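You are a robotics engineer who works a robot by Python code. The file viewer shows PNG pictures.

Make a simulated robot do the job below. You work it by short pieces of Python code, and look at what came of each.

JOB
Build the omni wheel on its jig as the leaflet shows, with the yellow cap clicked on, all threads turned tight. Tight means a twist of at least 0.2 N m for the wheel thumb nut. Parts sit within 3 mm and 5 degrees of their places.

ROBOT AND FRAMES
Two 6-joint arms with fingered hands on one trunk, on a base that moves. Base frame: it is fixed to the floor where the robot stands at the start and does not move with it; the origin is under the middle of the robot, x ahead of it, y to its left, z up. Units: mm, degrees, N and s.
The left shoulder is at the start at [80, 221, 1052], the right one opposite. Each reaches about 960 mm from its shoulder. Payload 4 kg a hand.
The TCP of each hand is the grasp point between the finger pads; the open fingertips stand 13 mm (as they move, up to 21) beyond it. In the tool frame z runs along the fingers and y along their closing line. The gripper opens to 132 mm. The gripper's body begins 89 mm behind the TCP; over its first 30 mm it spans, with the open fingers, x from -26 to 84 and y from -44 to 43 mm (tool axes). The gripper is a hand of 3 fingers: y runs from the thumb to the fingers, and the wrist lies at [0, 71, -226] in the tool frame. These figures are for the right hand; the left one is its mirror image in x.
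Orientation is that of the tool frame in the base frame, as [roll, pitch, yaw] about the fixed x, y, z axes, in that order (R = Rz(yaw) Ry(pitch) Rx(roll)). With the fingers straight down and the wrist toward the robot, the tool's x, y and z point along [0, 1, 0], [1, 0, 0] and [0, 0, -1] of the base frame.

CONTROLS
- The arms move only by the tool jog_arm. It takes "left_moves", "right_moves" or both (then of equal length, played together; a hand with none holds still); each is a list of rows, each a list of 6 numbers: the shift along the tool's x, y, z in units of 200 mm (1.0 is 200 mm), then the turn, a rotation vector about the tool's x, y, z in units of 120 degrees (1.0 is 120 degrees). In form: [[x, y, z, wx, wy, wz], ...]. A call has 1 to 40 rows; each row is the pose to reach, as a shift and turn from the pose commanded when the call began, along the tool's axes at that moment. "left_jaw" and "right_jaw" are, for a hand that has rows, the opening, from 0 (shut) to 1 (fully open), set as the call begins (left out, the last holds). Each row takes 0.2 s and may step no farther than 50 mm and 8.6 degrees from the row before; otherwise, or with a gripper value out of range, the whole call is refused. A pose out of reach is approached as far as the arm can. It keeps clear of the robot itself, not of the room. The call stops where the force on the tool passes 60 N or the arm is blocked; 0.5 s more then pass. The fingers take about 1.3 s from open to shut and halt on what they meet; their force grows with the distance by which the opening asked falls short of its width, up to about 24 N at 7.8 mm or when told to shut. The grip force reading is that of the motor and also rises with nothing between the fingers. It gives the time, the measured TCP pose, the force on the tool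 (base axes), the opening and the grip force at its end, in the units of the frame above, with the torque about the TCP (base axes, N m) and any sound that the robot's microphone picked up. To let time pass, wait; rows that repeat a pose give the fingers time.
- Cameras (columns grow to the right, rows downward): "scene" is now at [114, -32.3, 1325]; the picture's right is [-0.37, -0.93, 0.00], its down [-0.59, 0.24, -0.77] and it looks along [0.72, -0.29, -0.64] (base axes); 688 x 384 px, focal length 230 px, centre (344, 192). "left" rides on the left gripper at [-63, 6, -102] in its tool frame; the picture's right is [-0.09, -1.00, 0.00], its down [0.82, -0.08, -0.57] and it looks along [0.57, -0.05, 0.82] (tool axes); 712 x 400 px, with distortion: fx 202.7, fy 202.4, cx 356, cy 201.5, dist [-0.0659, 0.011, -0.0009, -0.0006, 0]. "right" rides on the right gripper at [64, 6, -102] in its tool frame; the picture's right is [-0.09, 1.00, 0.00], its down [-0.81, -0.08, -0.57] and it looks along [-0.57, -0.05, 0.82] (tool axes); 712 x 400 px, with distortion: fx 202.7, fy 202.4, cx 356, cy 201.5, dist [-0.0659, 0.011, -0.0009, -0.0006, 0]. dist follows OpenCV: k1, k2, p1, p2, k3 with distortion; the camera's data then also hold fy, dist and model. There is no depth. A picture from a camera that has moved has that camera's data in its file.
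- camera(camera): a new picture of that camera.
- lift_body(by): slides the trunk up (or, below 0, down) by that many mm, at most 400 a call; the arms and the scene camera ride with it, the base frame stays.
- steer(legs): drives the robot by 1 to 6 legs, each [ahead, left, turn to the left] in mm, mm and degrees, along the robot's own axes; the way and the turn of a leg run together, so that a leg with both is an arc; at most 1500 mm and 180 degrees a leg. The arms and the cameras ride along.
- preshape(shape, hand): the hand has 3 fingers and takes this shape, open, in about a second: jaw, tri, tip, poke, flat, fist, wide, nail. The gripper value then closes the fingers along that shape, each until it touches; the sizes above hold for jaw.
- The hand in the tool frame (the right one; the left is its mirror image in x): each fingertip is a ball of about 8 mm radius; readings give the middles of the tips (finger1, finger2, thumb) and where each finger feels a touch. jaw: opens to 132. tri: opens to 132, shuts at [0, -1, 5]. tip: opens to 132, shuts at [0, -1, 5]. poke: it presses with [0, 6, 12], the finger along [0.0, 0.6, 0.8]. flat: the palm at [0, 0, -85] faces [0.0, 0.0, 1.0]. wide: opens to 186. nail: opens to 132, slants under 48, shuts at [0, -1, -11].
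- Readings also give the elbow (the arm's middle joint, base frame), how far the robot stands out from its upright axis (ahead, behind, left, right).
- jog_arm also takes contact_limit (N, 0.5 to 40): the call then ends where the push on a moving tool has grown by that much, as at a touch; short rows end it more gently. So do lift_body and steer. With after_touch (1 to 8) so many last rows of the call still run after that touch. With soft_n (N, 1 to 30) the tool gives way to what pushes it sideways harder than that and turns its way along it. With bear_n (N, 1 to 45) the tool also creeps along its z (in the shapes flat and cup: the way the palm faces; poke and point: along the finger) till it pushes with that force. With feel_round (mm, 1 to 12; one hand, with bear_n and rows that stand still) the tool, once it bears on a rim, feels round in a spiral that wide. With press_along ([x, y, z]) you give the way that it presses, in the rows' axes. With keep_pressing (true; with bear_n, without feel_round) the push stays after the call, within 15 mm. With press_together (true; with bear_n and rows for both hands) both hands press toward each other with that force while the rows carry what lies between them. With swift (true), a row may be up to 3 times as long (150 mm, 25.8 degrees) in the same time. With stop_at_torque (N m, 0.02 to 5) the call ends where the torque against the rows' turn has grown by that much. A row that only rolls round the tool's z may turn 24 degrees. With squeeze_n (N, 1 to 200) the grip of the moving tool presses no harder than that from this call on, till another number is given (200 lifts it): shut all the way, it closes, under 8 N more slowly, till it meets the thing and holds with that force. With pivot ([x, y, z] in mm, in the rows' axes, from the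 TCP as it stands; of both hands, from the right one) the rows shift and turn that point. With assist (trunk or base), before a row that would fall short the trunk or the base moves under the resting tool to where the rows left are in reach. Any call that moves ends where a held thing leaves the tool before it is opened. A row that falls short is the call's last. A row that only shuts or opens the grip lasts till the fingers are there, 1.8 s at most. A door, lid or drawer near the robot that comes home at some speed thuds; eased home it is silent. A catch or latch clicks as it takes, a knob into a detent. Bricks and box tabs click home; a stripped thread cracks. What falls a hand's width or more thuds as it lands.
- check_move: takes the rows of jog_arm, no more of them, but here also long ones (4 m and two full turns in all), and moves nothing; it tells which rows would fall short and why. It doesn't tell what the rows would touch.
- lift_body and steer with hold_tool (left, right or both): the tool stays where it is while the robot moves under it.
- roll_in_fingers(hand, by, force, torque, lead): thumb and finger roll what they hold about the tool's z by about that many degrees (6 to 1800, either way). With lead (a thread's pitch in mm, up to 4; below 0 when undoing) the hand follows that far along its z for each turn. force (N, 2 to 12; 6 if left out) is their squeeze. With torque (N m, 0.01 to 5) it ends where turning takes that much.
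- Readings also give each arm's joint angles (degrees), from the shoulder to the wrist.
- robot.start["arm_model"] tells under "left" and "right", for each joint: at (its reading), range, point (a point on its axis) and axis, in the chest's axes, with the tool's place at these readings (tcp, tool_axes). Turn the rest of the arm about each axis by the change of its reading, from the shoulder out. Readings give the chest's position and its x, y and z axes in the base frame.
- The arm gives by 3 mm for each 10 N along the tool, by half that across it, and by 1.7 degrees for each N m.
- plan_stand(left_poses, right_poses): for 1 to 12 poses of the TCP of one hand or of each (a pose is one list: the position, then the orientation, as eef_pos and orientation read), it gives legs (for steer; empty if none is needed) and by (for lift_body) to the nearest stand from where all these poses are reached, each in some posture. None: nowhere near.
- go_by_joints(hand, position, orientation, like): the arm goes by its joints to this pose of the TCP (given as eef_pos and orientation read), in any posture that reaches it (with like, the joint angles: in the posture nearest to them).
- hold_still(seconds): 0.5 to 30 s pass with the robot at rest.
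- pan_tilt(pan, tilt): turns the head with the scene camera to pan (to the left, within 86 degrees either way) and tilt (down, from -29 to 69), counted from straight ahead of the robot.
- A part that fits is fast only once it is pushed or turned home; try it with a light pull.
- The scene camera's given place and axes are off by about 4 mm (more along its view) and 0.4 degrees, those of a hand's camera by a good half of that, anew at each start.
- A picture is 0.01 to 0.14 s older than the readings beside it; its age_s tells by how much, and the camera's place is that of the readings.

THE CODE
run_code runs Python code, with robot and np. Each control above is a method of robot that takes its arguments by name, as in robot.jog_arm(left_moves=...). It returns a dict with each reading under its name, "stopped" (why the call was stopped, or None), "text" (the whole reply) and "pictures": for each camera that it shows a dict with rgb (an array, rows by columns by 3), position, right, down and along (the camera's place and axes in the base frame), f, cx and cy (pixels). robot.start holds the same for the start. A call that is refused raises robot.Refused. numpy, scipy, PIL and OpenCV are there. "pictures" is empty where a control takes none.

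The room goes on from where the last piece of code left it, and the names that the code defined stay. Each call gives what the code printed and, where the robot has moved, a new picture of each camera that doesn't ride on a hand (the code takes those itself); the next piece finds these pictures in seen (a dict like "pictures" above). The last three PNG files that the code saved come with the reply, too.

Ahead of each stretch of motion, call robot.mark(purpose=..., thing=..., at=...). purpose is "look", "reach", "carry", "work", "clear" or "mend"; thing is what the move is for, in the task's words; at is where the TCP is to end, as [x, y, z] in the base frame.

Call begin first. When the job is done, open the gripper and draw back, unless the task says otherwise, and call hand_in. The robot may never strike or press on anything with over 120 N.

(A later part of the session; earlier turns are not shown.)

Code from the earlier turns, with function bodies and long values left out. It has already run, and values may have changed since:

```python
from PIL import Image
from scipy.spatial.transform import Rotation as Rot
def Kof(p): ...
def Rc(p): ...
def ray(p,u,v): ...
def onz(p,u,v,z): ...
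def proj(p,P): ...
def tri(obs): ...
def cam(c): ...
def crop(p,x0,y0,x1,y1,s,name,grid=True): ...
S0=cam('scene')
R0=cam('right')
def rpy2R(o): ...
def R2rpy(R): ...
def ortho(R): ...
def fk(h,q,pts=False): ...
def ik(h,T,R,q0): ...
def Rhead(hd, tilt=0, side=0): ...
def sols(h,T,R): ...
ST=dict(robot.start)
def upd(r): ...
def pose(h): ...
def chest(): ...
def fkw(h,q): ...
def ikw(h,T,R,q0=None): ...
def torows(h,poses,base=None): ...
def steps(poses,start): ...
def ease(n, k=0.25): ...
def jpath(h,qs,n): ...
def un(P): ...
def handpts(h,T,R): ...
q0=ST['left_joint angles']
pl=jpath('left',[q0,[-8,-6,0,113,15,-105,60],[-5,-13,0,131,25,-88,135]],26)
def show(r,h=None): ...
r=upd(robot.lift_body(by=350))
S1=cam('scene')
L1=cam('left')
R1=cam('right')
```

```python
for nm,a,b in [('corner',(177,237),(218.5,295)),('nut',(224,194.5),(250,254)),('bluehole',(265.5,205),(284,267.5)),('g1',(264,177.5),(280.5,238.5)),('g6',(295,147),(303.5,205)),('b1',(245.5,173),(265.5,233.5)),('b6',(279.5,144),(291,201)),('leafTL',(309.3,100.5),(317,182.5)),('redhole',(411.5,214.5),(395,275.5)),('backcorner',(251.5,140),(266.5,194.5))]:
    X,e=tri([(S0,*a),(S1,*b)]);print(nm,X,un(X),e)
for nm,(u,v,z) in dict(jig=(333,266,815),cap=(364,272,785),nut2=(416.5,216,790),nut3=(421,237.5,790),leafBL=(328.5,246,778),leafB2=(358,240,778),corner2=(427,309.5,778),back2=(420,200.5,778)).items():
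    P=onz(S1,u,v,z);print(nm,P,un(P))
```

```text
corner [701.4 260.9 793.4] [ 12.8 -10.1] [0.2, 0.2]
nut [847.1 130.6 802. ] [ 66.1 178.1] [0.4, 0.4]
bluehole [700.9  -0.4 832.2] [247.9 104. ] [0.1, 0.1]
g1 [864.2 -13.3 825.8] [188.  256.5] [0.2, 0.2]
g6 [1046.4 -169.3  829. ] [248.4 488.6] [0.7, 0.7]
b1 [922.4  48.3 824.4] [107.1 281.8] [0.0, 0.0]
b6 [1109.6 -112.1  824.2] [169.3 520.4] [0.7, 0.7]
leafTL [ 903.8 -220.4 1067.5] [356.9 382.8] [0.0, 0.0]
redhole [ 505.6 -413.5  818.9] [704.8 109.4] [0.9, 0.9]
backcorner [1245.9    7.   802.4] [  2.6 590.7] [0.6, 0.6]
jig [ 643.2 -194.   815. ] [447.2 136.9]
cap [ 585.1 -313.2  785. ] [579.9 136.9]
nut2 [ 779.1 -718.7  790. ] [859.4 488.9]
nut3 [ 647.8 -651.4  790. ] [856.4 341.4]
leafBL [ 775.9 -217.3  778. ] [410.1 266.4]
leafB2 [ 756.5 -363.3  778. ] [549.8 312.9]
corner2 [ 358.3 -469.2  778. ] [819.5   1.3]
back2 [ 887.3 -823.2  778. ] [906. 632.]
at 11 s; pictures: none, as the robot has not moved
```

```python
ZT=795
C0=onz(S1,218.5,295,ZT)[:2];C1=onz(S1,427,309.5,ZT)[:2]
eu=(C1-C0)/np.linalg.norm(C1-C0);en=np.array([-eu[1],eu[0]]);TH=np.degrees(np.arctan2(en[1],en[0]))
print(C0,C1,eu*100,en*100,TH)
def un(P):
    d=np.asarray(P)[...,:2]-C0; return np.stack([d@eu,d@en],-1)
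def W(u,n,z): return np.r_[C0+u*eu+n*en,z]
items={}
for nm,(u,v,z) in dict(jig=(333,266,825),cap=(364,272,802),nut1=(250,254,802),nut2=(416.5,216,802),nut3=(421,237.5,802),leafBL=(328.5,246,ZT),leafB2=(358,240,ZT),leafTL=(317,182.5,1067),b1=(265.5,233.5,825),b6=(291,201,825),g1=(280.5,238.5,825),g6=(303.5,205,825),blue=(284,267.5,832),red=(395,275.5,819),a1=(335,251.5,825),a2=(332,279.5,825)).items():
    P=onz(S1,u,v,z);items[nm]=np.r_[un(P),z];print(nm,P,un(P))
# analytic IK (model nearly ideal), branch J6<0
def quick(h,T,R,seed): return ik(h,T,R,seed)
def test(u0,n0,lift,hb=0):
    Rb=Rot.from_euler('z',-hb,degrees=True).as_matrix()
    def ch(u,n,z): return Rb@np.array([n-n0,-(u-u0),z-1052-lift])
    out=[]
    seed=[0,20,0,60,25,-50,140]
    for nm in('b1','b6','g1','g6'):
        q,e=ik('left',ch(*items[nm]),Rb@Rhead(-14),seed);out.append((nm,q.round().astype(int).tolist(),round(e)))
    J=items['jig']
    for hd in(-60,-90,-120,-150,-180,-210):
        for s in(1,-1):
            z=830 if hd%60 else 855
            P=ch(J[0]-s*65*np.sin(np.radians(hd)),J[1]+s*65*np.cos(np.radians(hd)),z)
            q,e=ik('left',P,Rb@Rhead(hd),[-45,0,0,80,25,-80,140+(hd+60)*.8]);out.append(((hd,s),q.round().astype(int).tolist(),round(e)))
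    return out
for a in [(420,-130,450),(420,-130,490),(400,-170,450)]:
    print(a)
    for o in test(*a): print('  ',o)
```

```text
[700.4 260.2] [ 353.6 -461. ] [-43.3 -90.1] [ 90.1 -43.3] -25.676214431019858
jig [ 637.1 -192.1  825. ] [435.1 139. ]
cap [ 576.1 -307.9  802. ] [565.8 134.2]
nut1 [847.2 130.2 802. ] [ 53.6 188.7]
nut2 [ 770.1 -709.4  802. ] [843.7 482.9]
nut3 [ 640.6 -643.   802. ] [840.  337.5]
leafBL [ 763.3 -213.8  795. ] [400.  262.2]
leafB2 [ 744.3 -357.   795. ] [537.3 307. ]
leafTL [ 904.5 -220.7 1067. ] [345.  392.3]
b1 [921.8  48.2 825. ] [ 95.1 291.4]
b6 [1108.6 -112.7  825. ] [159.2 529.5]
g1 [864.9 -13.1 825. ] [175.  266.7]
g6 [1050.9 -169.2  825. ] [235.2 502. ]
blue [701.1  -0.6 832. ] [234.8 113.6]
red [ 506.2 -412.9  819. ] [690.8 116.6]
a1 [ 702.3 -224.8  825. ] [436.3 211.9]
a2 [ 581.3 -167.9  825. ] [437.5  78.2]
(420, -130, 450)
   ('b1', [24, -11, 0, 95, 29, -54, 131], 0)
   ('b6', [6, 26, 0, 48, 21, -38, 147], 0)
   ('g1', [9, -18, 0, 100, 20, -47, 147], 0)
   ('g6', [-2, 19, 0, 58, 12, -39, 161], 0)
   ((-60, 1), [-51, -12, 0, 101, 8, -49, 168], 0)
   ((-60, -1), [-44, -31, 0, 114, 15, -45, 157], 0)
   ((-90, 1), [-50, -11, 0, 96, 30, -55, 130], 0)
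   ((-90, -1), [-28, -24, 0, 105, 39, -66, 106], 0)
   ((-120, 1), [-50, -12, 0, 100, 39, -76, 105], 0)
   ((-120, -1), [-25, -14, 0, 102, 40, -92, 85], 0)
   ((-150, 1), [-50, -11, 0, 95, 39, -92, 79], 0)
   ((-150, -1), [-29, -4, 0, 88, 35, -105, 62], 0)
   ((-180, 1), [-50, -11, 0, 99, 33, -113, 57], 0)
   ((-180, -1), [-37, 2, 0, 85, 25, -115, 43], 16)
   ((-210, 1), [-52, -13, 0, 96, 15, -115, 25], 21)
   ((-210, -1), [-45, 7, 0, 74, 11, -115, 17], 23)
(420, -130, 490)
   ('b1', [24, -9, 0, 86, 32, -48, 127], 0)
   ('b6', [6, 33, 0, 29, 30, -26, 137], 0)
   ('g1', [9, -16, 0, 92, 23, -41, 144], 0)
   ('g6', [-2, 23, 0, 45, 15, -30, 158], 0)
   ((-60, 1), [-51, -11, 0, 93, 9, -42, 167], 0)
   ((-60, -1), [-44, -30, 0, 106, 17, -39, 155], 0)
   ((-90, 1), [-50, -10, 0, 87, 33, -50, 125], 0)
   ((-90, -1), [-28, -22, 0, 97, 41, -61, 102], 0)
   ((-120, 1), [-50, -11, 0, 92, 40, -71, 100], 0)
   ((-120, -1), [-25, -13, 0, 95, 40, -87, 80], 0)
   ((-150, 1), [-50, -9, 0, 87, 39, -87, 74], 0)
   ((-150, -1), [-29, -2, 0, 79, 34, -99, 58], 0)
   ((-180, 1), [-50, -10, 0, 92, 31, -107, 53], 0)
   ((-180, -1), [-36, 5, 0, 76, 24, -113, 39], 0)
   ((-210, 1), [-51, -8, 0, 86, 15, -115, 22], 0)
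   ((-210, -1), [-45, 12, 0, 63, 10, -113, 15], 0)
(400, -170, 450)
   ('b1', [18, -7, 0, 90, 26, -51, 138], 0)
   ('b6', [4, 38, 0, 26, 25, -28, 144], 0)
   ('g1', [4, -13, 0, 96, 16, -46, 154], 0)
   ('g6', [-4, 29, 0, 43, 12, -33, 163], 0)
   ((-60, 1), [-48, -6, 0, 95, 10, -50, 164], 0)
   ((-60, -1), [-40, -25, 0, 110, 17, -48, 153], 0)
   ((-90, 1), [-47, -5, 0, 90, 31, -57, 127], 0)
   ((-90, -1), [-28, -17, 0, 101, 38, -67, 108], 0)
   ((-120, 1), [-47, -6, 0, 94, 39, -78, 103], 0)
   ((-120, -1), [-25, -8, 0, 96, 40, -92, 85], 0)
   ((-150, 1), [-47, -4, 0, 89, 39, -94, 77], 0)
   ((-150, -1), [-28, 3, 0, 80, 35, -105, 61], 0)
   ((-180, 1), [-47, -5, 0, 93, 31, -115, 54], 0)
   ((-180, -1), [-35, 10, 0, 76, 25, -115, 41], 13)
   ((-210, 1), [-49, -7, 0, 90, 13, -115, 22], 26)
   ((-210, -1), [-43, 17, 0, 61, 9, -115, 15], 14)
at 11 s; pictures: none, as the robot has not moved
```

```python
X,e=tri([(L1,369.5,200),(R1,332,64.5),(R0,324,65)]);print(X,e);zb=X[2]
print([onz(L1,u,v,zb) for u,v in [(297,198),(336,226),(317,142),(387,198),(265,200),(360,165)]])
# right arm: look pose in the future stand frame
U0,N0,LIFT=420,-120,505
def chs(u,n,z): return np.array([n-N0,-(u-U0),z-1052-LIFT])
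camT=np.array([64,6,-102.]);camZ=np.array([-0.57,-0.05,0.82])
Lc=chs(525,375,930)
for hd,side in [(-60,0),(-60,20),(-60,-20),(-70,25),(-70,-25)]:
    R=Rhead(hd,0,side);a=R@camZ;c=Lc-260*a;T=c-R@camT
    print(hd,side,'along',a.round(2),'cam',c,'T',T,T[2]+1052+LIFT,[q.round().astype(int).tolist() for q in sols('right',T,R)])
for hd in(-150,-120,-90,-60,-30,0,30,60,90,120,150,180):
    print(hd)
    for nm,P in dict(red=(691,117,815),jig=(435,145,880),nut2=(844,483,802),cap=(566,134,802)).items():
        print('    ',nm,[q.round().astype(int).tolist() for q in sols('right',chs(*P),Rhead(hd))])
```

```text
[ 147.5 -133.9  248.3] [3.9, 2.0, 5.9]
[array([-65.8, 114.5, 248.3]), array([ -69.1, -111.8,  248.3]), array([195.7, 193.5, 248.3]), array([ 203. , -182.4,  248.3]), array([-174.5,  219. ,  248.3]), array([236.7,   7.8, 248.3])]
-60 0 along [ 0.5  0.2 -0.8] cam [ 360.2 -167.8 -413.8] T [ 418.6 -141.  -515.8] 1041.2 [[-25, -5, 0, 116, -41, -103, -108], [-25, -5, 0, 116, 139, 103, 72]]
-60 20 along [ 0.7  0.4 -0.6] cam [ 304.7 -199.8 -477.3] T [ 390.  -157.5 -551.3] 1005.6957233633717 [[-22, -24, 0, 123, -38, -77, -89], [-22, -24, 0, 123, 142, 77, 91]]
-60 -20 along [ 0.2  0.1 -1. ] cam [ 431.  -126.9 -376. ] T [ 455.9 -119.5 -493.7] 1063.2919154994142 []
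-70 25 along [ 0.8  0.2 -0.5] cam [ 279.7 -169.5 -496.4] T [ 376.7 -140.6 -561.8] 995.1969682799086 [[-32, -25, 0, 121, -44, -83, -69], [-32, -25, 0, 121, 136, 83, 111]]
-70 -25 along [ 0.2  0.  -1. ] cam [ 449.  -107.9 -371.1] T [ 465.1 -108.4 -490.6] 1066.3658835570423 []
-150
     red [[4, -19, 0, 90, -22, -104, -33], [4, -19, 0, 90, 158, 104, 147]]
     jig []
     nut2 []
     cap [[-25, -13, 0, 82, -3, -109, -5]]
-120
     red [[-3, -23, 0, 92, -33, -93, -52], [-3, -23, 0, 92, 147, 93, 128]]
     jig []
     nut2 []
     cap [[-33, -14, 0, 83, -18, -105, -26], [-33, -14, 0, 83, 162, 105, 154]]
-90
     red [[-7, -28, 0, 95, -41, -77, -70], [-7, -28, 0, 95, 139, 77, 110]]
     jig []
     nut2 []
     cap [[-40, -17, 0, 86, -30, -96, -46], [-40, -17, 0, 86, 150, 96, 134]]
-60
     red [[-5, -32, 0, 97, -45, -55, -91], [-5, -32, 0, 97, 135, 55, 89]]
     jig [[-60, -10, 0, 94, -35, -104, -62], [-60, -10, 0, 94, 145, 104, 118]]
     nut2 []
     cap [[-44, -22, 0, 89, -39, -81, -65], [-44, -22, 0, 89, 141, 81, 115]]
-30
     red [[9, -36, 0, 98, -30, -28, -137], [9, -36, 0, 98, 150, 28, 43]]
     jig [[-62, -15, 0, 98, -40, -86, -84], [-63, -15, 0, 98, 140, 86, 96]]
     nut2 []
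     cap [[-44, -27, 0, 92, -45, -61, -85], [-44, -27, 0, 92, 135, 61, 95]]
0
     red [[30, -35, 0, 98, 36, -32, 124], [30, -35, 0, 98, -144, 32, -56]]
     jig [[-61, -21, 0, 102, -38, -65, -108], [-61, -21, 0, 102, 142, 65, 72]]
     nut2 []
     cap [[-35, -31, 0, 94, -40, -36, -117], [-35, -31, 0, 94, 140, 36, 63]]
30
     red [[41, -32, 0, 97, 45, -59, 87], [41, -32, 0, 97, -135, 60, -93]]
     jig [[-54, -24, 0, 105, -21, -45, -146], [-54, -24, 0, 105, 159, 45, 34]]
     nut2 []
     cap [[-19, -32, 0, 94, 18, -24, 156], [-19, -32, 0, 94, -163, 24, -24]]
60
     red [[42, -27, 0, 94, 39, -80, 67], [42, -27, 0, 94, -141, 80, -113]]
     jig [[-44, -25, 0, 105, 16, -43, 156], [-43, -25, 0, 105, -164, 43, -25]]
     nut2 []
     cap [[-6, -29, 0, 93, 45, -48, 99], [-6, -29, 0, 93, -135, 48, -81]]
90
     red [[37, -22, 0, 92, 31, -96, 48], [37, -22, 0, 92, -149, 96, -131]]
     jig [[-36, -21, 0, 103, 37, -61, 113], [-36, -21, 0, 103, -143, 61, -67]]
     nut2 []
     cap [[-1, -25, 0, 91, 43, -71, 75], [-1, -25, 0, 91, -137, 71, -105]]
120
     red [[30, -19, 0, 89, 20, -106, 29], [30, -19, 0, 89, -160, 106, -151]]
     jig [[-33, -16, 0, 99, 40, -82, 88], [-33, -16, 0, 99, -140, 82, -92]]
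     nut2 []
     cap [[-4, -20, 0, 87, 35, -89, 56], [-4, -20, 0, 88, -145, 89, -124]]
150
     red [[21, -17, 0, 88, 6, -111, 9]]
     jig [[-35, -11, 0, 94, 36, -101, 66], [-35, -11, 0, 94, -144, 101, -114]]
     nut2 []
     cap [[-9, -16, 0, 84, 25, -101, 37], [-9, -16, 0, 85, -155, 101, -143]]
180
     red [[12, -17, 0, 88, -8, -110, -12]]
     jig [[-39, -7, 0, 90, 26, -115, 43], [-39, -7, 0, 90, -154, 115, -137]]
     nut2 []
     cap [[-17, -13, 0, 82, 11, -108, 17]]
at 11 s; pictures: none, as the robot has not moved
```

```python
robot.mark(purpose='reach',thing='rollers',at=[406.,157.,1080.])
r=upd(robot.lift_body(by=155));show(r);print(ST['chest position'],ST['robot x, y, heading'])
Rr=Rhead(-68,0,30);a=Rr@camZ;c=chs(530,385,960)-255*a;Tr=c-Rr@camT
qr,e=ik('right',Tr,Rr,[-32,-25,0,121,136,83,111]);print(Tr,qr,e)
ql,e=ik('left',np.array([355,220,-545.]),Rhead(-20),[0,-10,0,100,20,-50,140]);print(ql,e)
qr0=np.array(ST['right_joint angles']);qm=(qr0+qr)/2+[18,0,0,-15,0,-5,0]
pr=jpath('right',[qr0,qm,qr],40);pl=jpath('left',[ST['left_joint angles'],ql],40)
print(steps(pr,pose('right')))
for T,R in pr[::4]+pr[-1:]: print(T,R2rpy(R),un(T))
print(robot.check_move(left_moves=torows('left',pl),right_moves=torows('right',pr))['text'])
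```

```text
t 13.3 stopped None
left [406.9, 156.4, 1081.0] [178.1, 4.9, -144.1] F [0.0, -0.6, 0.1] M [0.0, -0.03, 0.02] w 132.0 g 0.1 q [-5.0, -13.3, 0.0, 130.9, 24.9, -87.5, 134.9]
right [274.5, -202.9, 1600.9] [-180.0, 0.0, 90.1] F [-0.2, 0.1, -0.7] M [0.0, 0.03, -0.02] w 132.0 g 0.1 q [-3.9, 75.7, 0.0, 129.5, -2.7, 114.9, 1.8]
[3.9, 0.3, 1557.1] [2.5, 0.7, 0.2]
[ 387.5 -150.2 -544.9] [-27.7 -28.    0.  124.1 135.8  75.9 110.1] 1.556644182510922e-09
[  6.3 -26.    0.  127.9  18.1 -66.2 151.8] 5.109613323591834e-13
(np.float64(41.430501459410785), np.float64(7.059730350619146))
[ 274.5 -208.4 1600.4] [-178.2    1.1   90.2] [ 606.9 -180.8]
[ 276.  -237.3 1599.1] [-168.9    6.9   91.8] [ 632.3 -166.9]
[ 293.  -299.8 1598.5] [-149.8   16.9  101.3] [ 681.2 -124.5]
[ 351.1 -381.6 1577.9] [-126.1   21.7  124.1] [729.8 -36.7]
[ 429.4 -442.5 1507.4] [-113.5   17.5  148.6] [750.7  60.3]
[ 491.  -467.4 1389.7] [-115.1   12.8  168.9] [746.5 126.6]
[ 526.5 -427.3 1250.8] [-126.5   13.3 -173.2] [694.9 141.2]
[ 517.8 -327.3 1123.3] [-143.7   19.4 -160.1] [608.6  90.1]
[ 462.2 -221.6 1043.3] [-162.8   26.4 -155.8] [537.5  -5.9]
[ 413.7 -167.9 1016.8] [-175.1   29.2 -157. ] [510.1 -72.8]
[ 393.3 -150.1 1010.7] [-180.    29.9 -158. ] [502.9 -98.9]
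every row is in reach
left fingertips at the last pose, as now bent (base frame): [[292.0, 256.0, 1006.0], [284.0, 234.0, 1006.0], [428.0, 194.0, 1007.0]]
right fingertips at the last pose, as now bent (base frame): [[356.0, -85.0, 1000.0], [375.0, -77.0, 1012.0], [421.0, -219.0, 1007.0]]
at 13 s; pictures: scene
```

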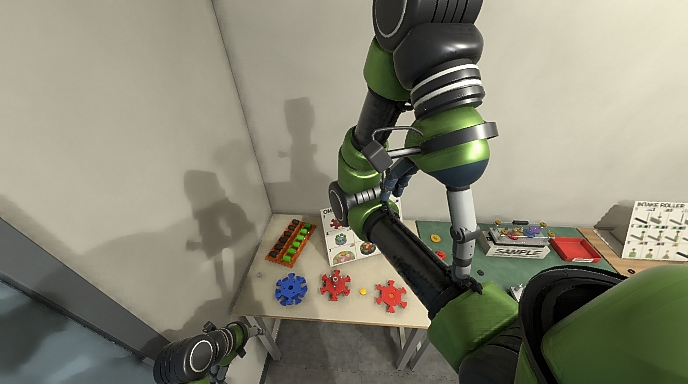

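```python
S2=cam('scene')
robot.mark(purpose='look',thing='leaflet',at=list(map(float,pr[-1][0])))
r=upd(robot.jog_arm(left_moves=torows('left',pl),right_moves=torows('right',pr)));show(r)
S3=cam('scene');L3=cam('left');R3=cam('right')
crop(R3,0,0,712,400,2,'r.png');crop(S3,220,180,460,340,5,'s.png')
B=W(U0,N0,0);x,y,hh=ST['robot x, y, heading'];print(B,x,y,hh)
```

```text
t 21.9 stopped None
left [358.5, 218.7, 1010.4] [179.7, -0.4, -110.0] F [0.2, -0.3, -0.2] M [0.0, 0.02, 0.02] w 132.0 g 0.0 q [6.4, -25.8, 0.0, 127.7, 18.5, -66.5, 151.8]
right [390.7, -151.8, 1011.2] [179.9, 29.6, -158.0] F [0.4, 0.6, -0.6] M [0.0, -0.02, 0.01] w 132.0 g 0.1 q [-27.3, -27.8, 0.0, 124.1, 135.9, 76.0, 109.5]
   >> ["left joints allow a turn about the tool's z of: [70.0, -10.0]", "right joints allow a turn about the tool's z of: [60.0, -60.0]"]
[410.2 -66.3   0. ] 2.5 0.7 0.2
at 22 s; pictures: scene, r.png, s.png
```

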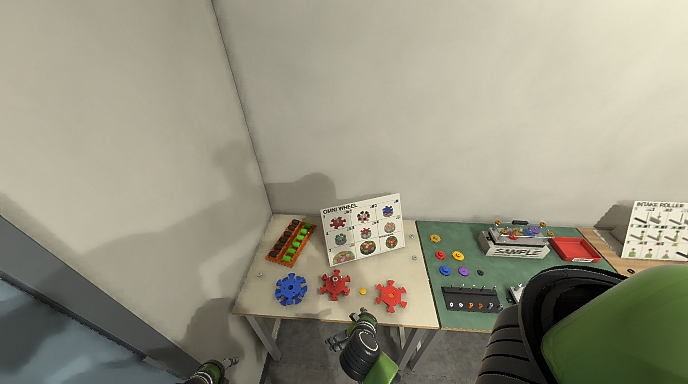

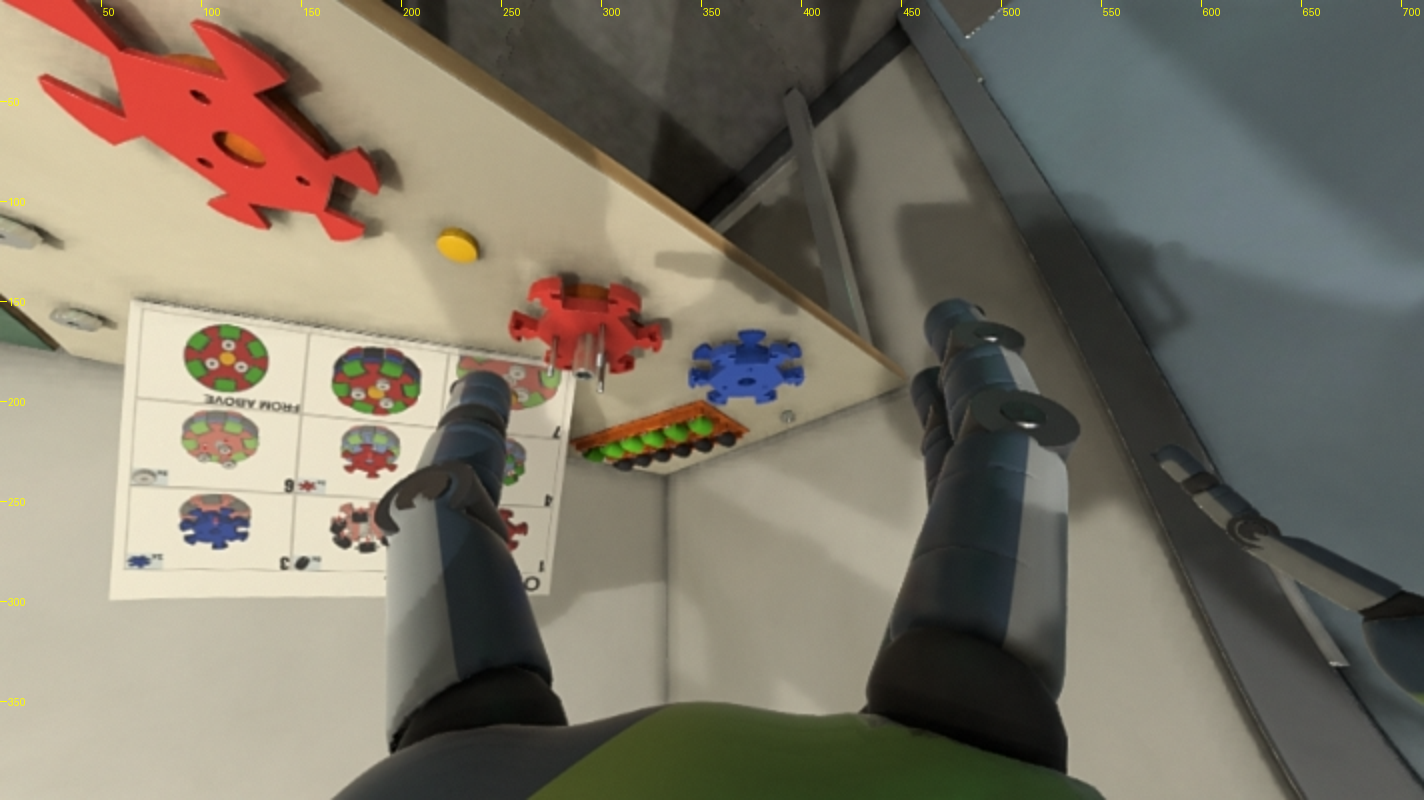

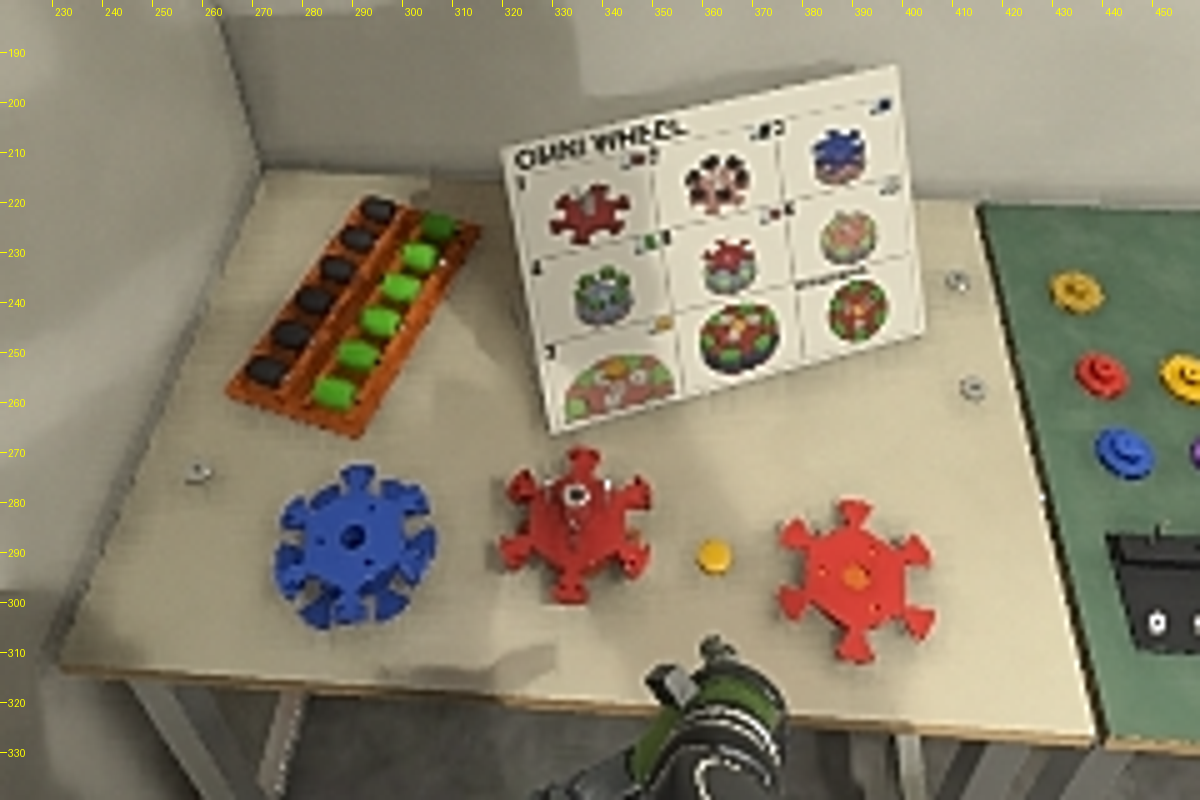

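```python
robot.mark(purpose='reach',thing='rollers',at=list(map(float,W(200,235,1010))))
r=upd(robot.steer(legs=[[268.6,58.6,-25.9]]));show(r);print(ST['robot x, y, heading'],un(ST['robot x, y, heading'][:2]))
S4=cam('scene');L4=cam('left');R4=cam('right')
crop(R4,0,0,712,400,2,'r.png');crop(L4,0,0,712,400,2,'l.png')
```

```text
t 24.4 stopped None
left [695.3, 37.5, 1008.8] [180.0, -0.4, -135.9] F [0.6, 0.0, 0.2] M [0.03, 0.01, -0.01] w 132.0 g 0.1 q [6.4, -26.0, 0.0, 127.8, 18.6, -66.1, 151.7]
right [564.0, -309.4, 1009.8] [-179.8, 29.8, 176.4] F [0.2, -0.3, -0.7] M [0.01, 0.03, 0.0] w 132.0 g 0.2 q [-27.5, -27.9, 0.0, 124.0, 135.7, 75.8, 109.9]
[275.9, -4.8, -26.0] [ 422.8 -267.7]
at 24 s; pictures: scene, r.png, l.png
```

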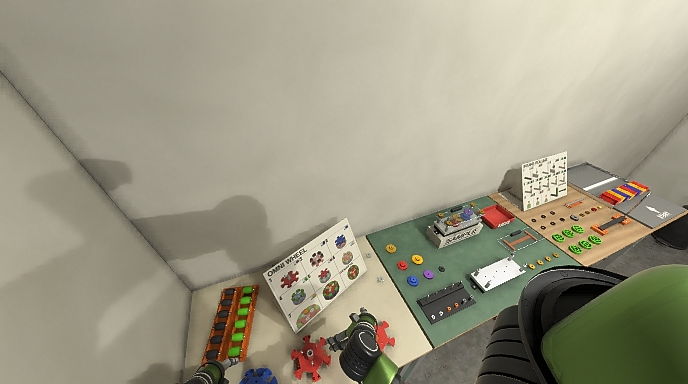

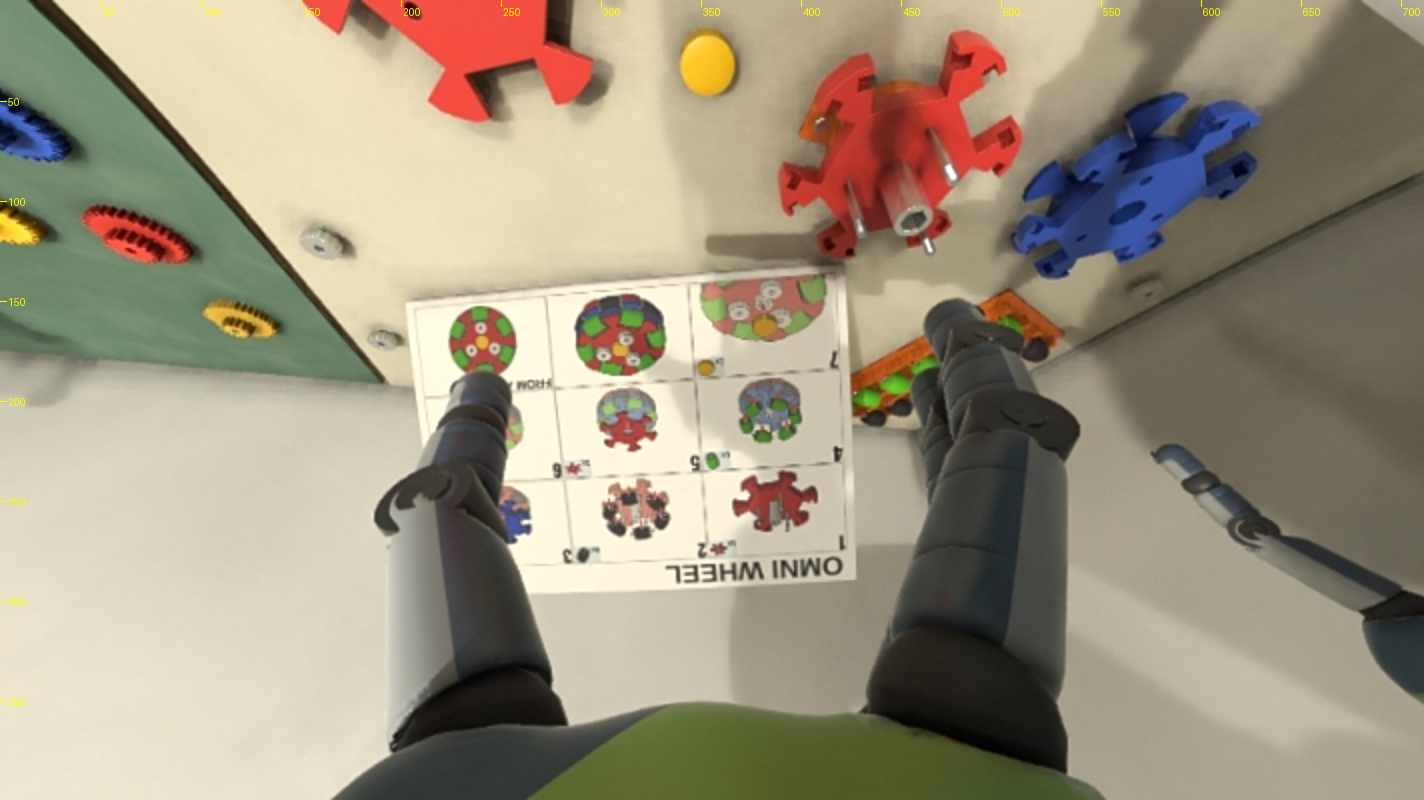

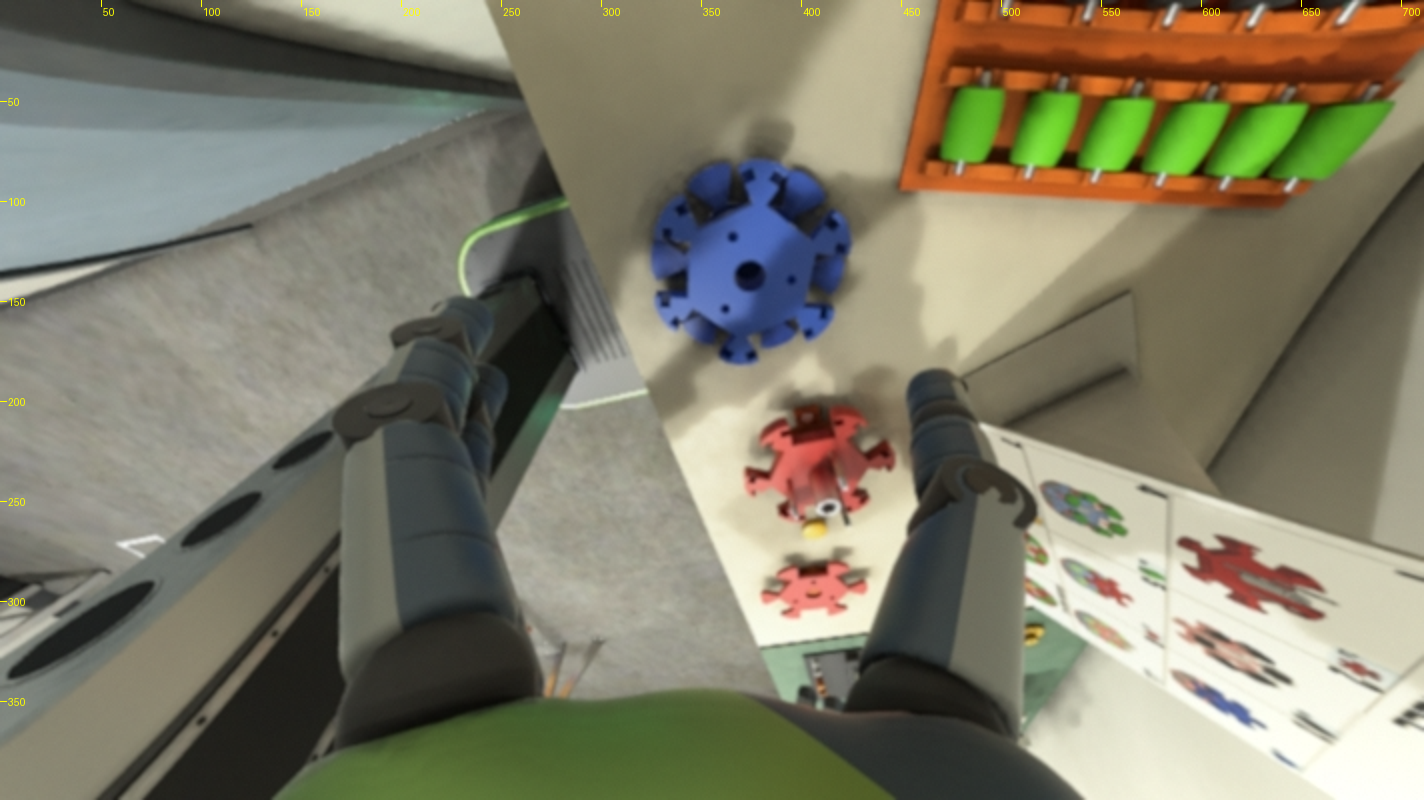

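```python
r=upd(robot.steer(legs=[[148,3,0]]));show(r);print(ST['robot x, y, heading'],un(ST['robot x, y, heading'][:2]))
robot.mark(purpose='look',thing='jig and parts',at=list(map(float,ST['left_eef_pos'])))
r=upd(robot.pan_tilt(pan=0,tilt=69))
S5=cam('scene');L5=cam('left');R5=cam('right')
print(S5['position'],S5['along'])
crop(R5,0,0,712,400,2,'r.png');crop(L5,0,0,712,400,2,'l.png')
Image.fromarray(R5['rgb'][10:330,150:560][::-1,::-1]).resize((410*3,320*3),Image.LANCZOS).save('leaf.png')
```

```text
t 26.4 stopped None
left [831.1, -25.0, 1009.7] [179.9, -0.4, -135.9] F [0.5, -0.2, 0.9] M [0.0, 0.01, -0.01] w 132.0 g 0.1 q [6.4, -26.0, 0.0, 127.8, 18.6, -66.1, 151.7]
right [699.0, -372.6, 1009.7] [-179.9, 29.7, 176.2] F [1.1, -0.5, -1.2] M [-0.01, 0.0, -0.02] w 132.0 g 0.0 q [-27.5, -27.9, 0.0, 124.0, 135.7, 75.8, 109.9]
[416.3, -66.5, -25.8] [ 417.6 -114.4]
[ 490.3 -103.9 1792.7] [ 0.3 -0.2 -0.9]
at 28 s; pictures: scene, r.png, l.png, leaf.png
```

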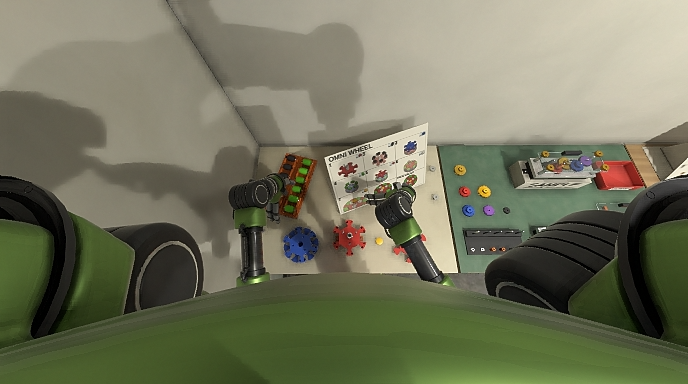

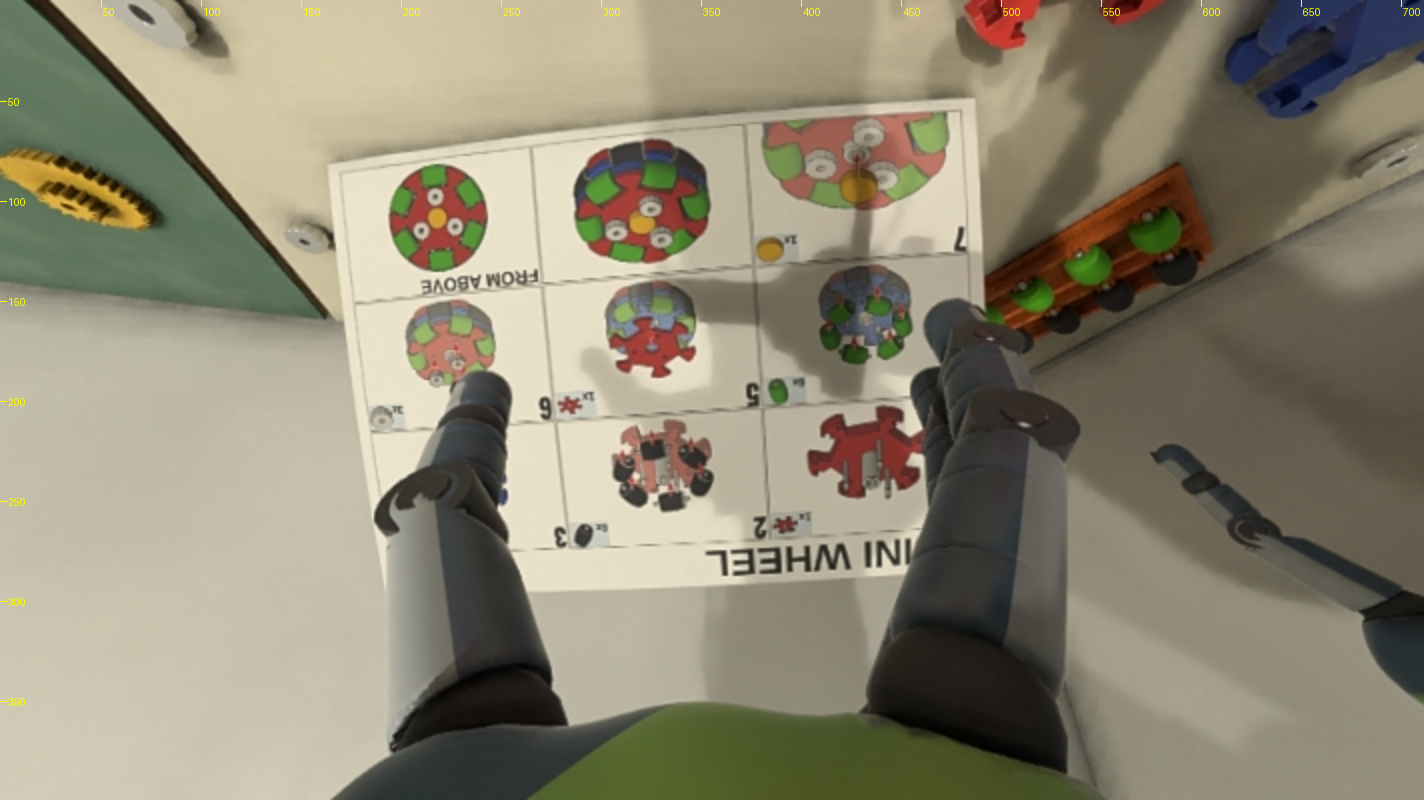

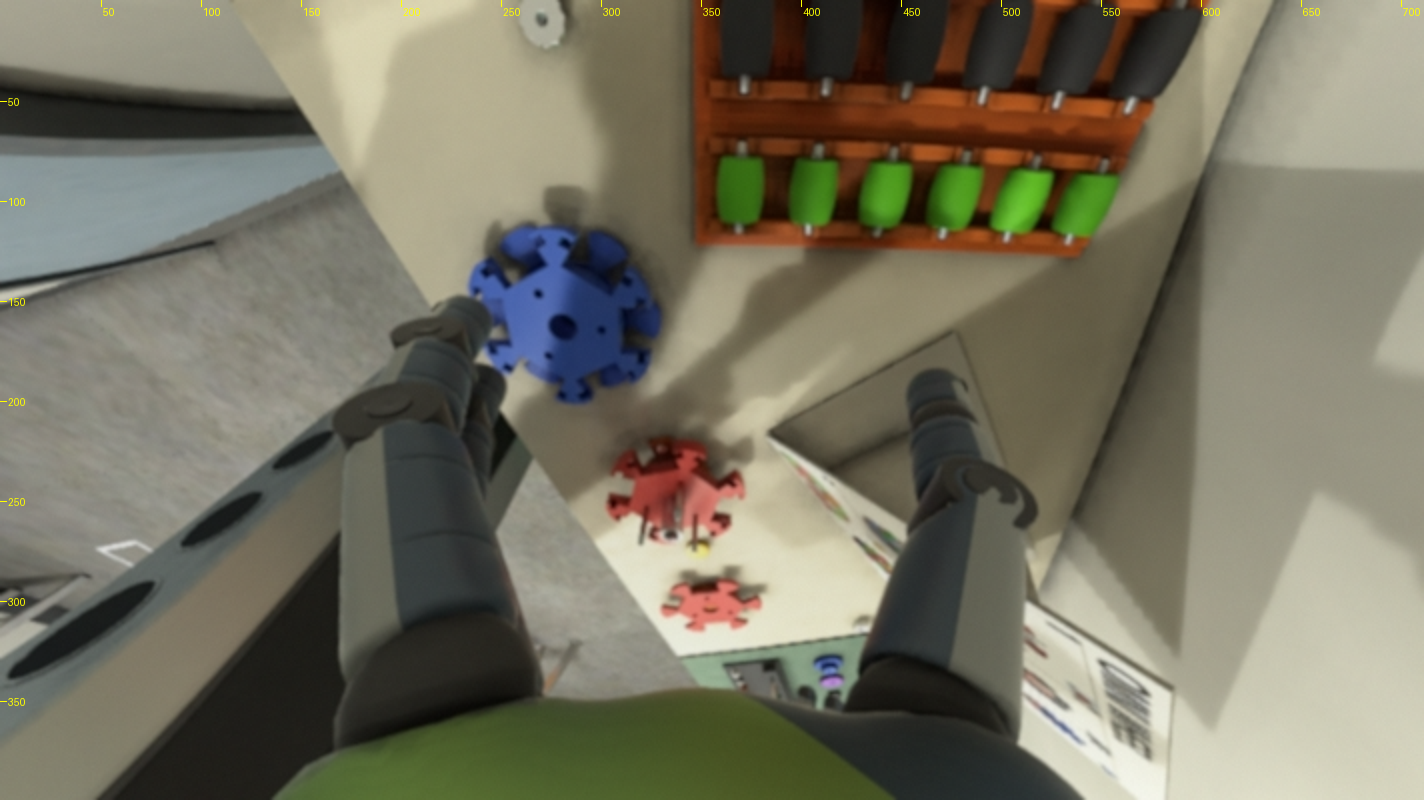

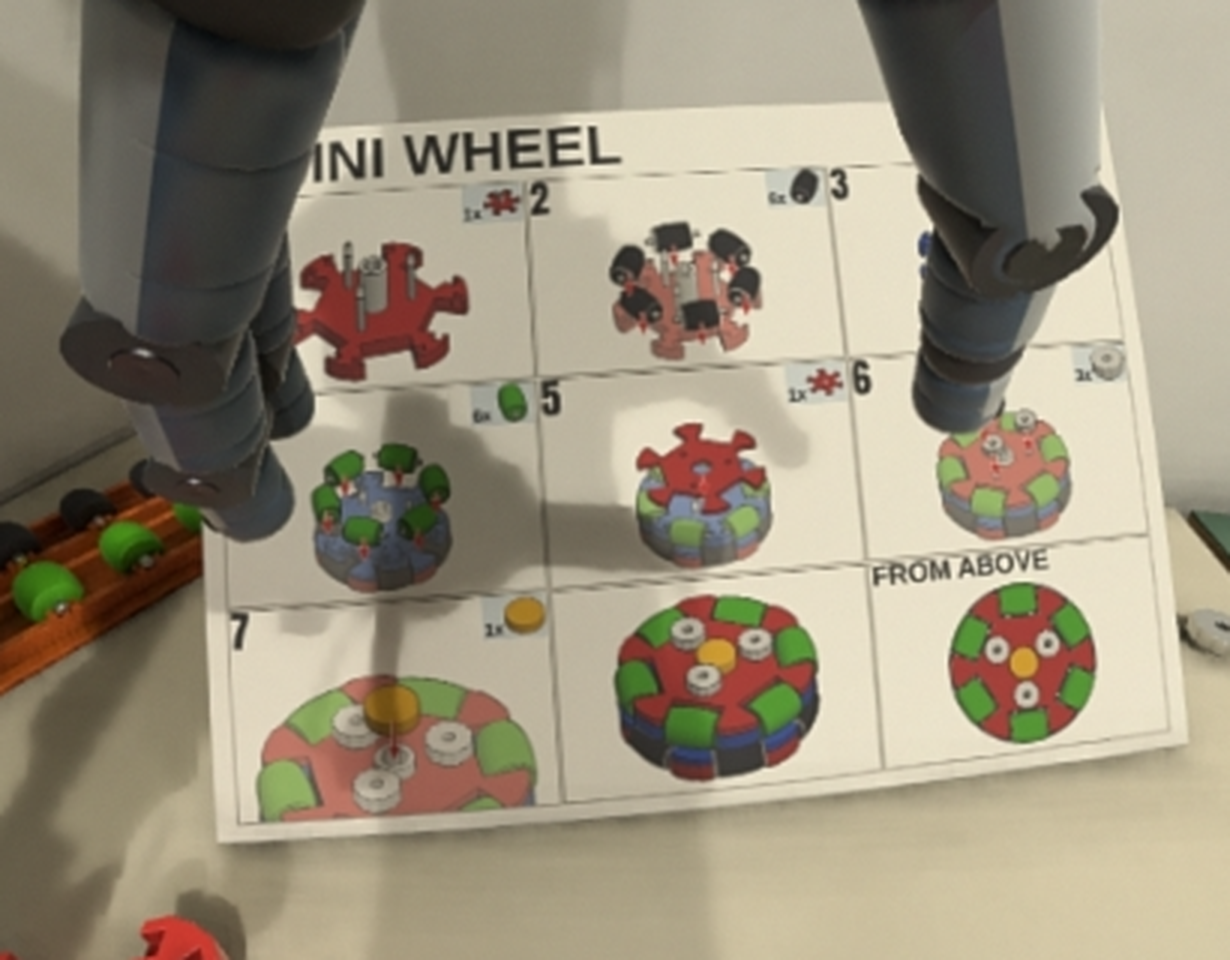

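```python
crop(L5,335,0,615,140,5,'a.png');crop(R4,375,5,525,140,8,'b.png');crop(L4,315,70,435,190,8,'c.png')
```

```text
at 28 s; pictures: a.png, b.png, c.png
```

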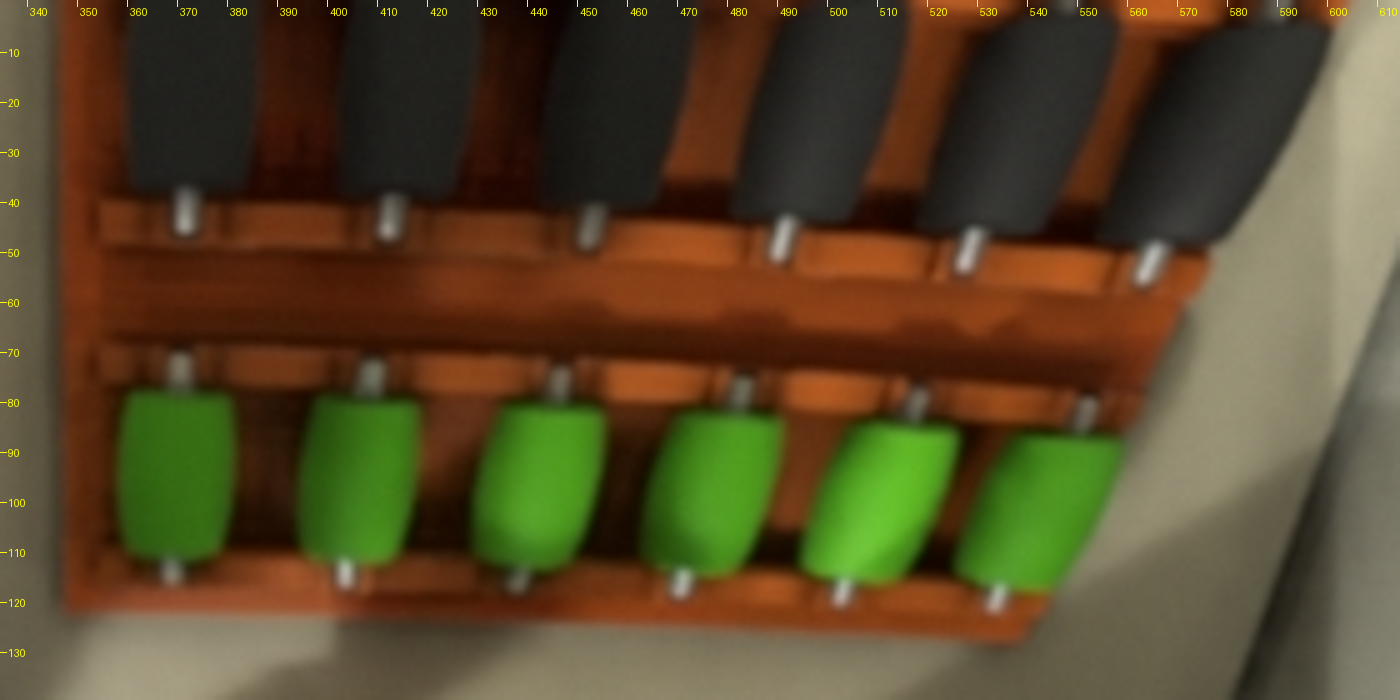

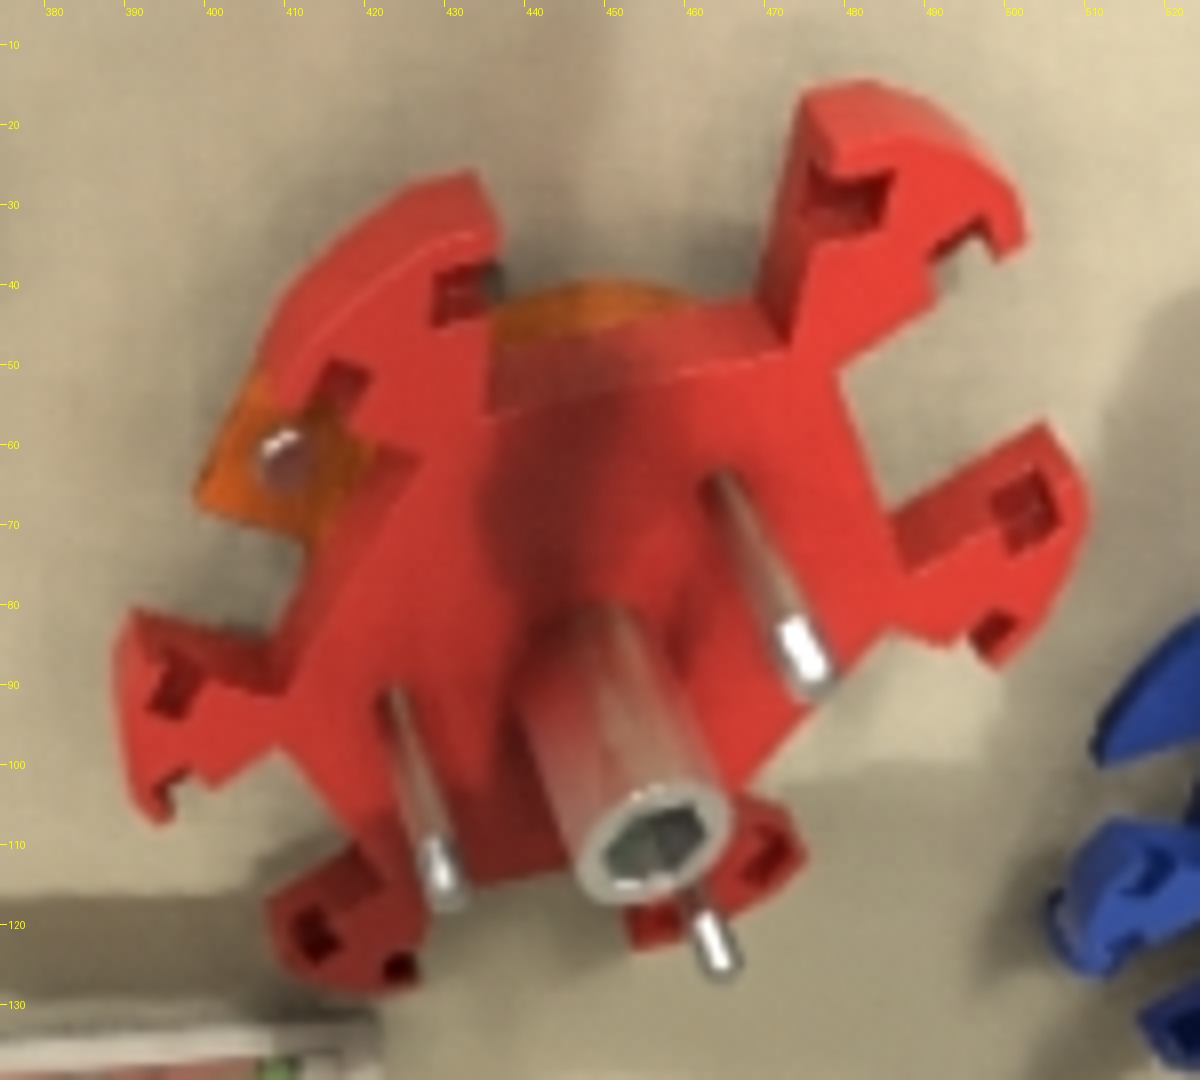

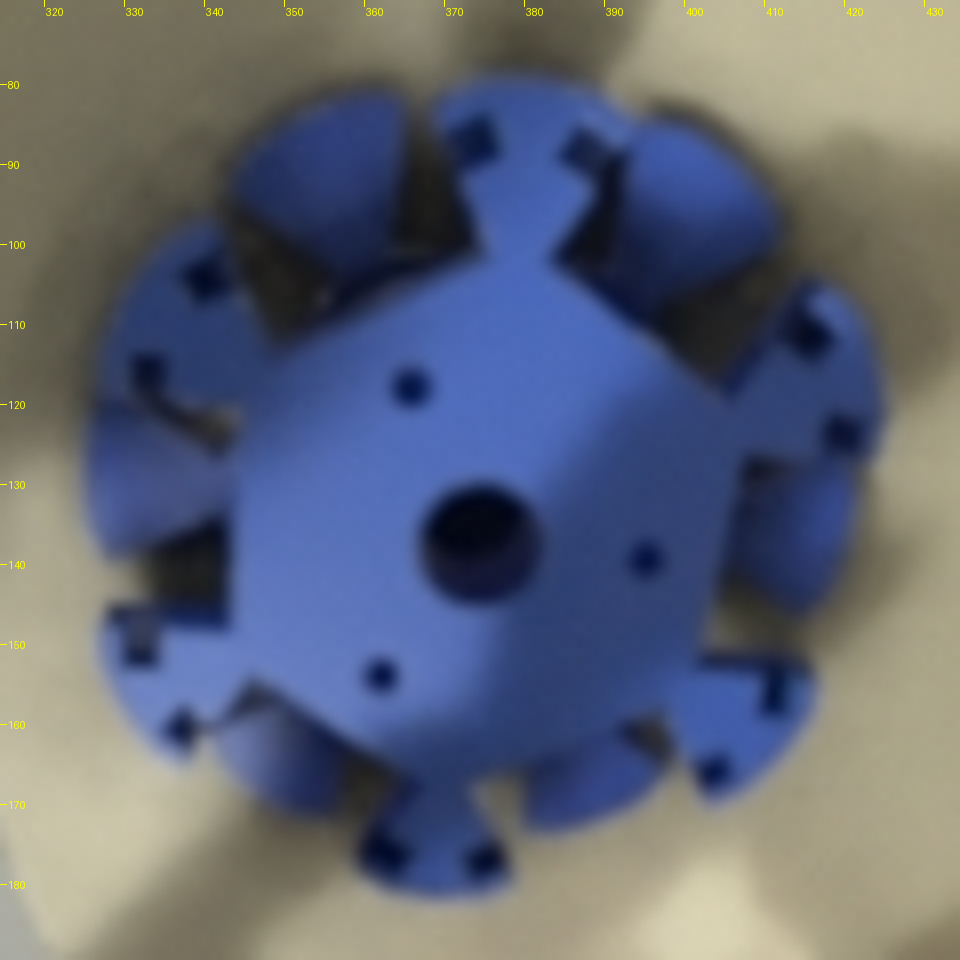

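```python
RW=np.array([[eu[0],en[0],0],[eu[1],en[1],0],[0,0,1.]]);OW=np.r_[C0,0]   # table frame -> base
def toT(P): return (np.asarray(P,float)-OW)@RW
def toW(P): return np.asarray(P,float)@RW.T+OW
def tpic(p):
    q=dict(p);q['position']=toT(p['position'])
    R=ortho(RW.T@Rc(p));q['right'],q['down'],q['along']=R.T;return q
for k in 'S0 S1 S3 S4 S5 L1 L3 L4 L5 R0 R1 R3 R4 R5'.split(): globals()[k+'t']=tpic(globals()[k])
crop(L4,445,0,712,110,5,'a.png');crop(R3,245,130,410,240,8,'b.png');crop(L4,360,190,460,290,8,'c.png')
```

```text
at 28 s; pictures: a.png, b.png, c.png
```

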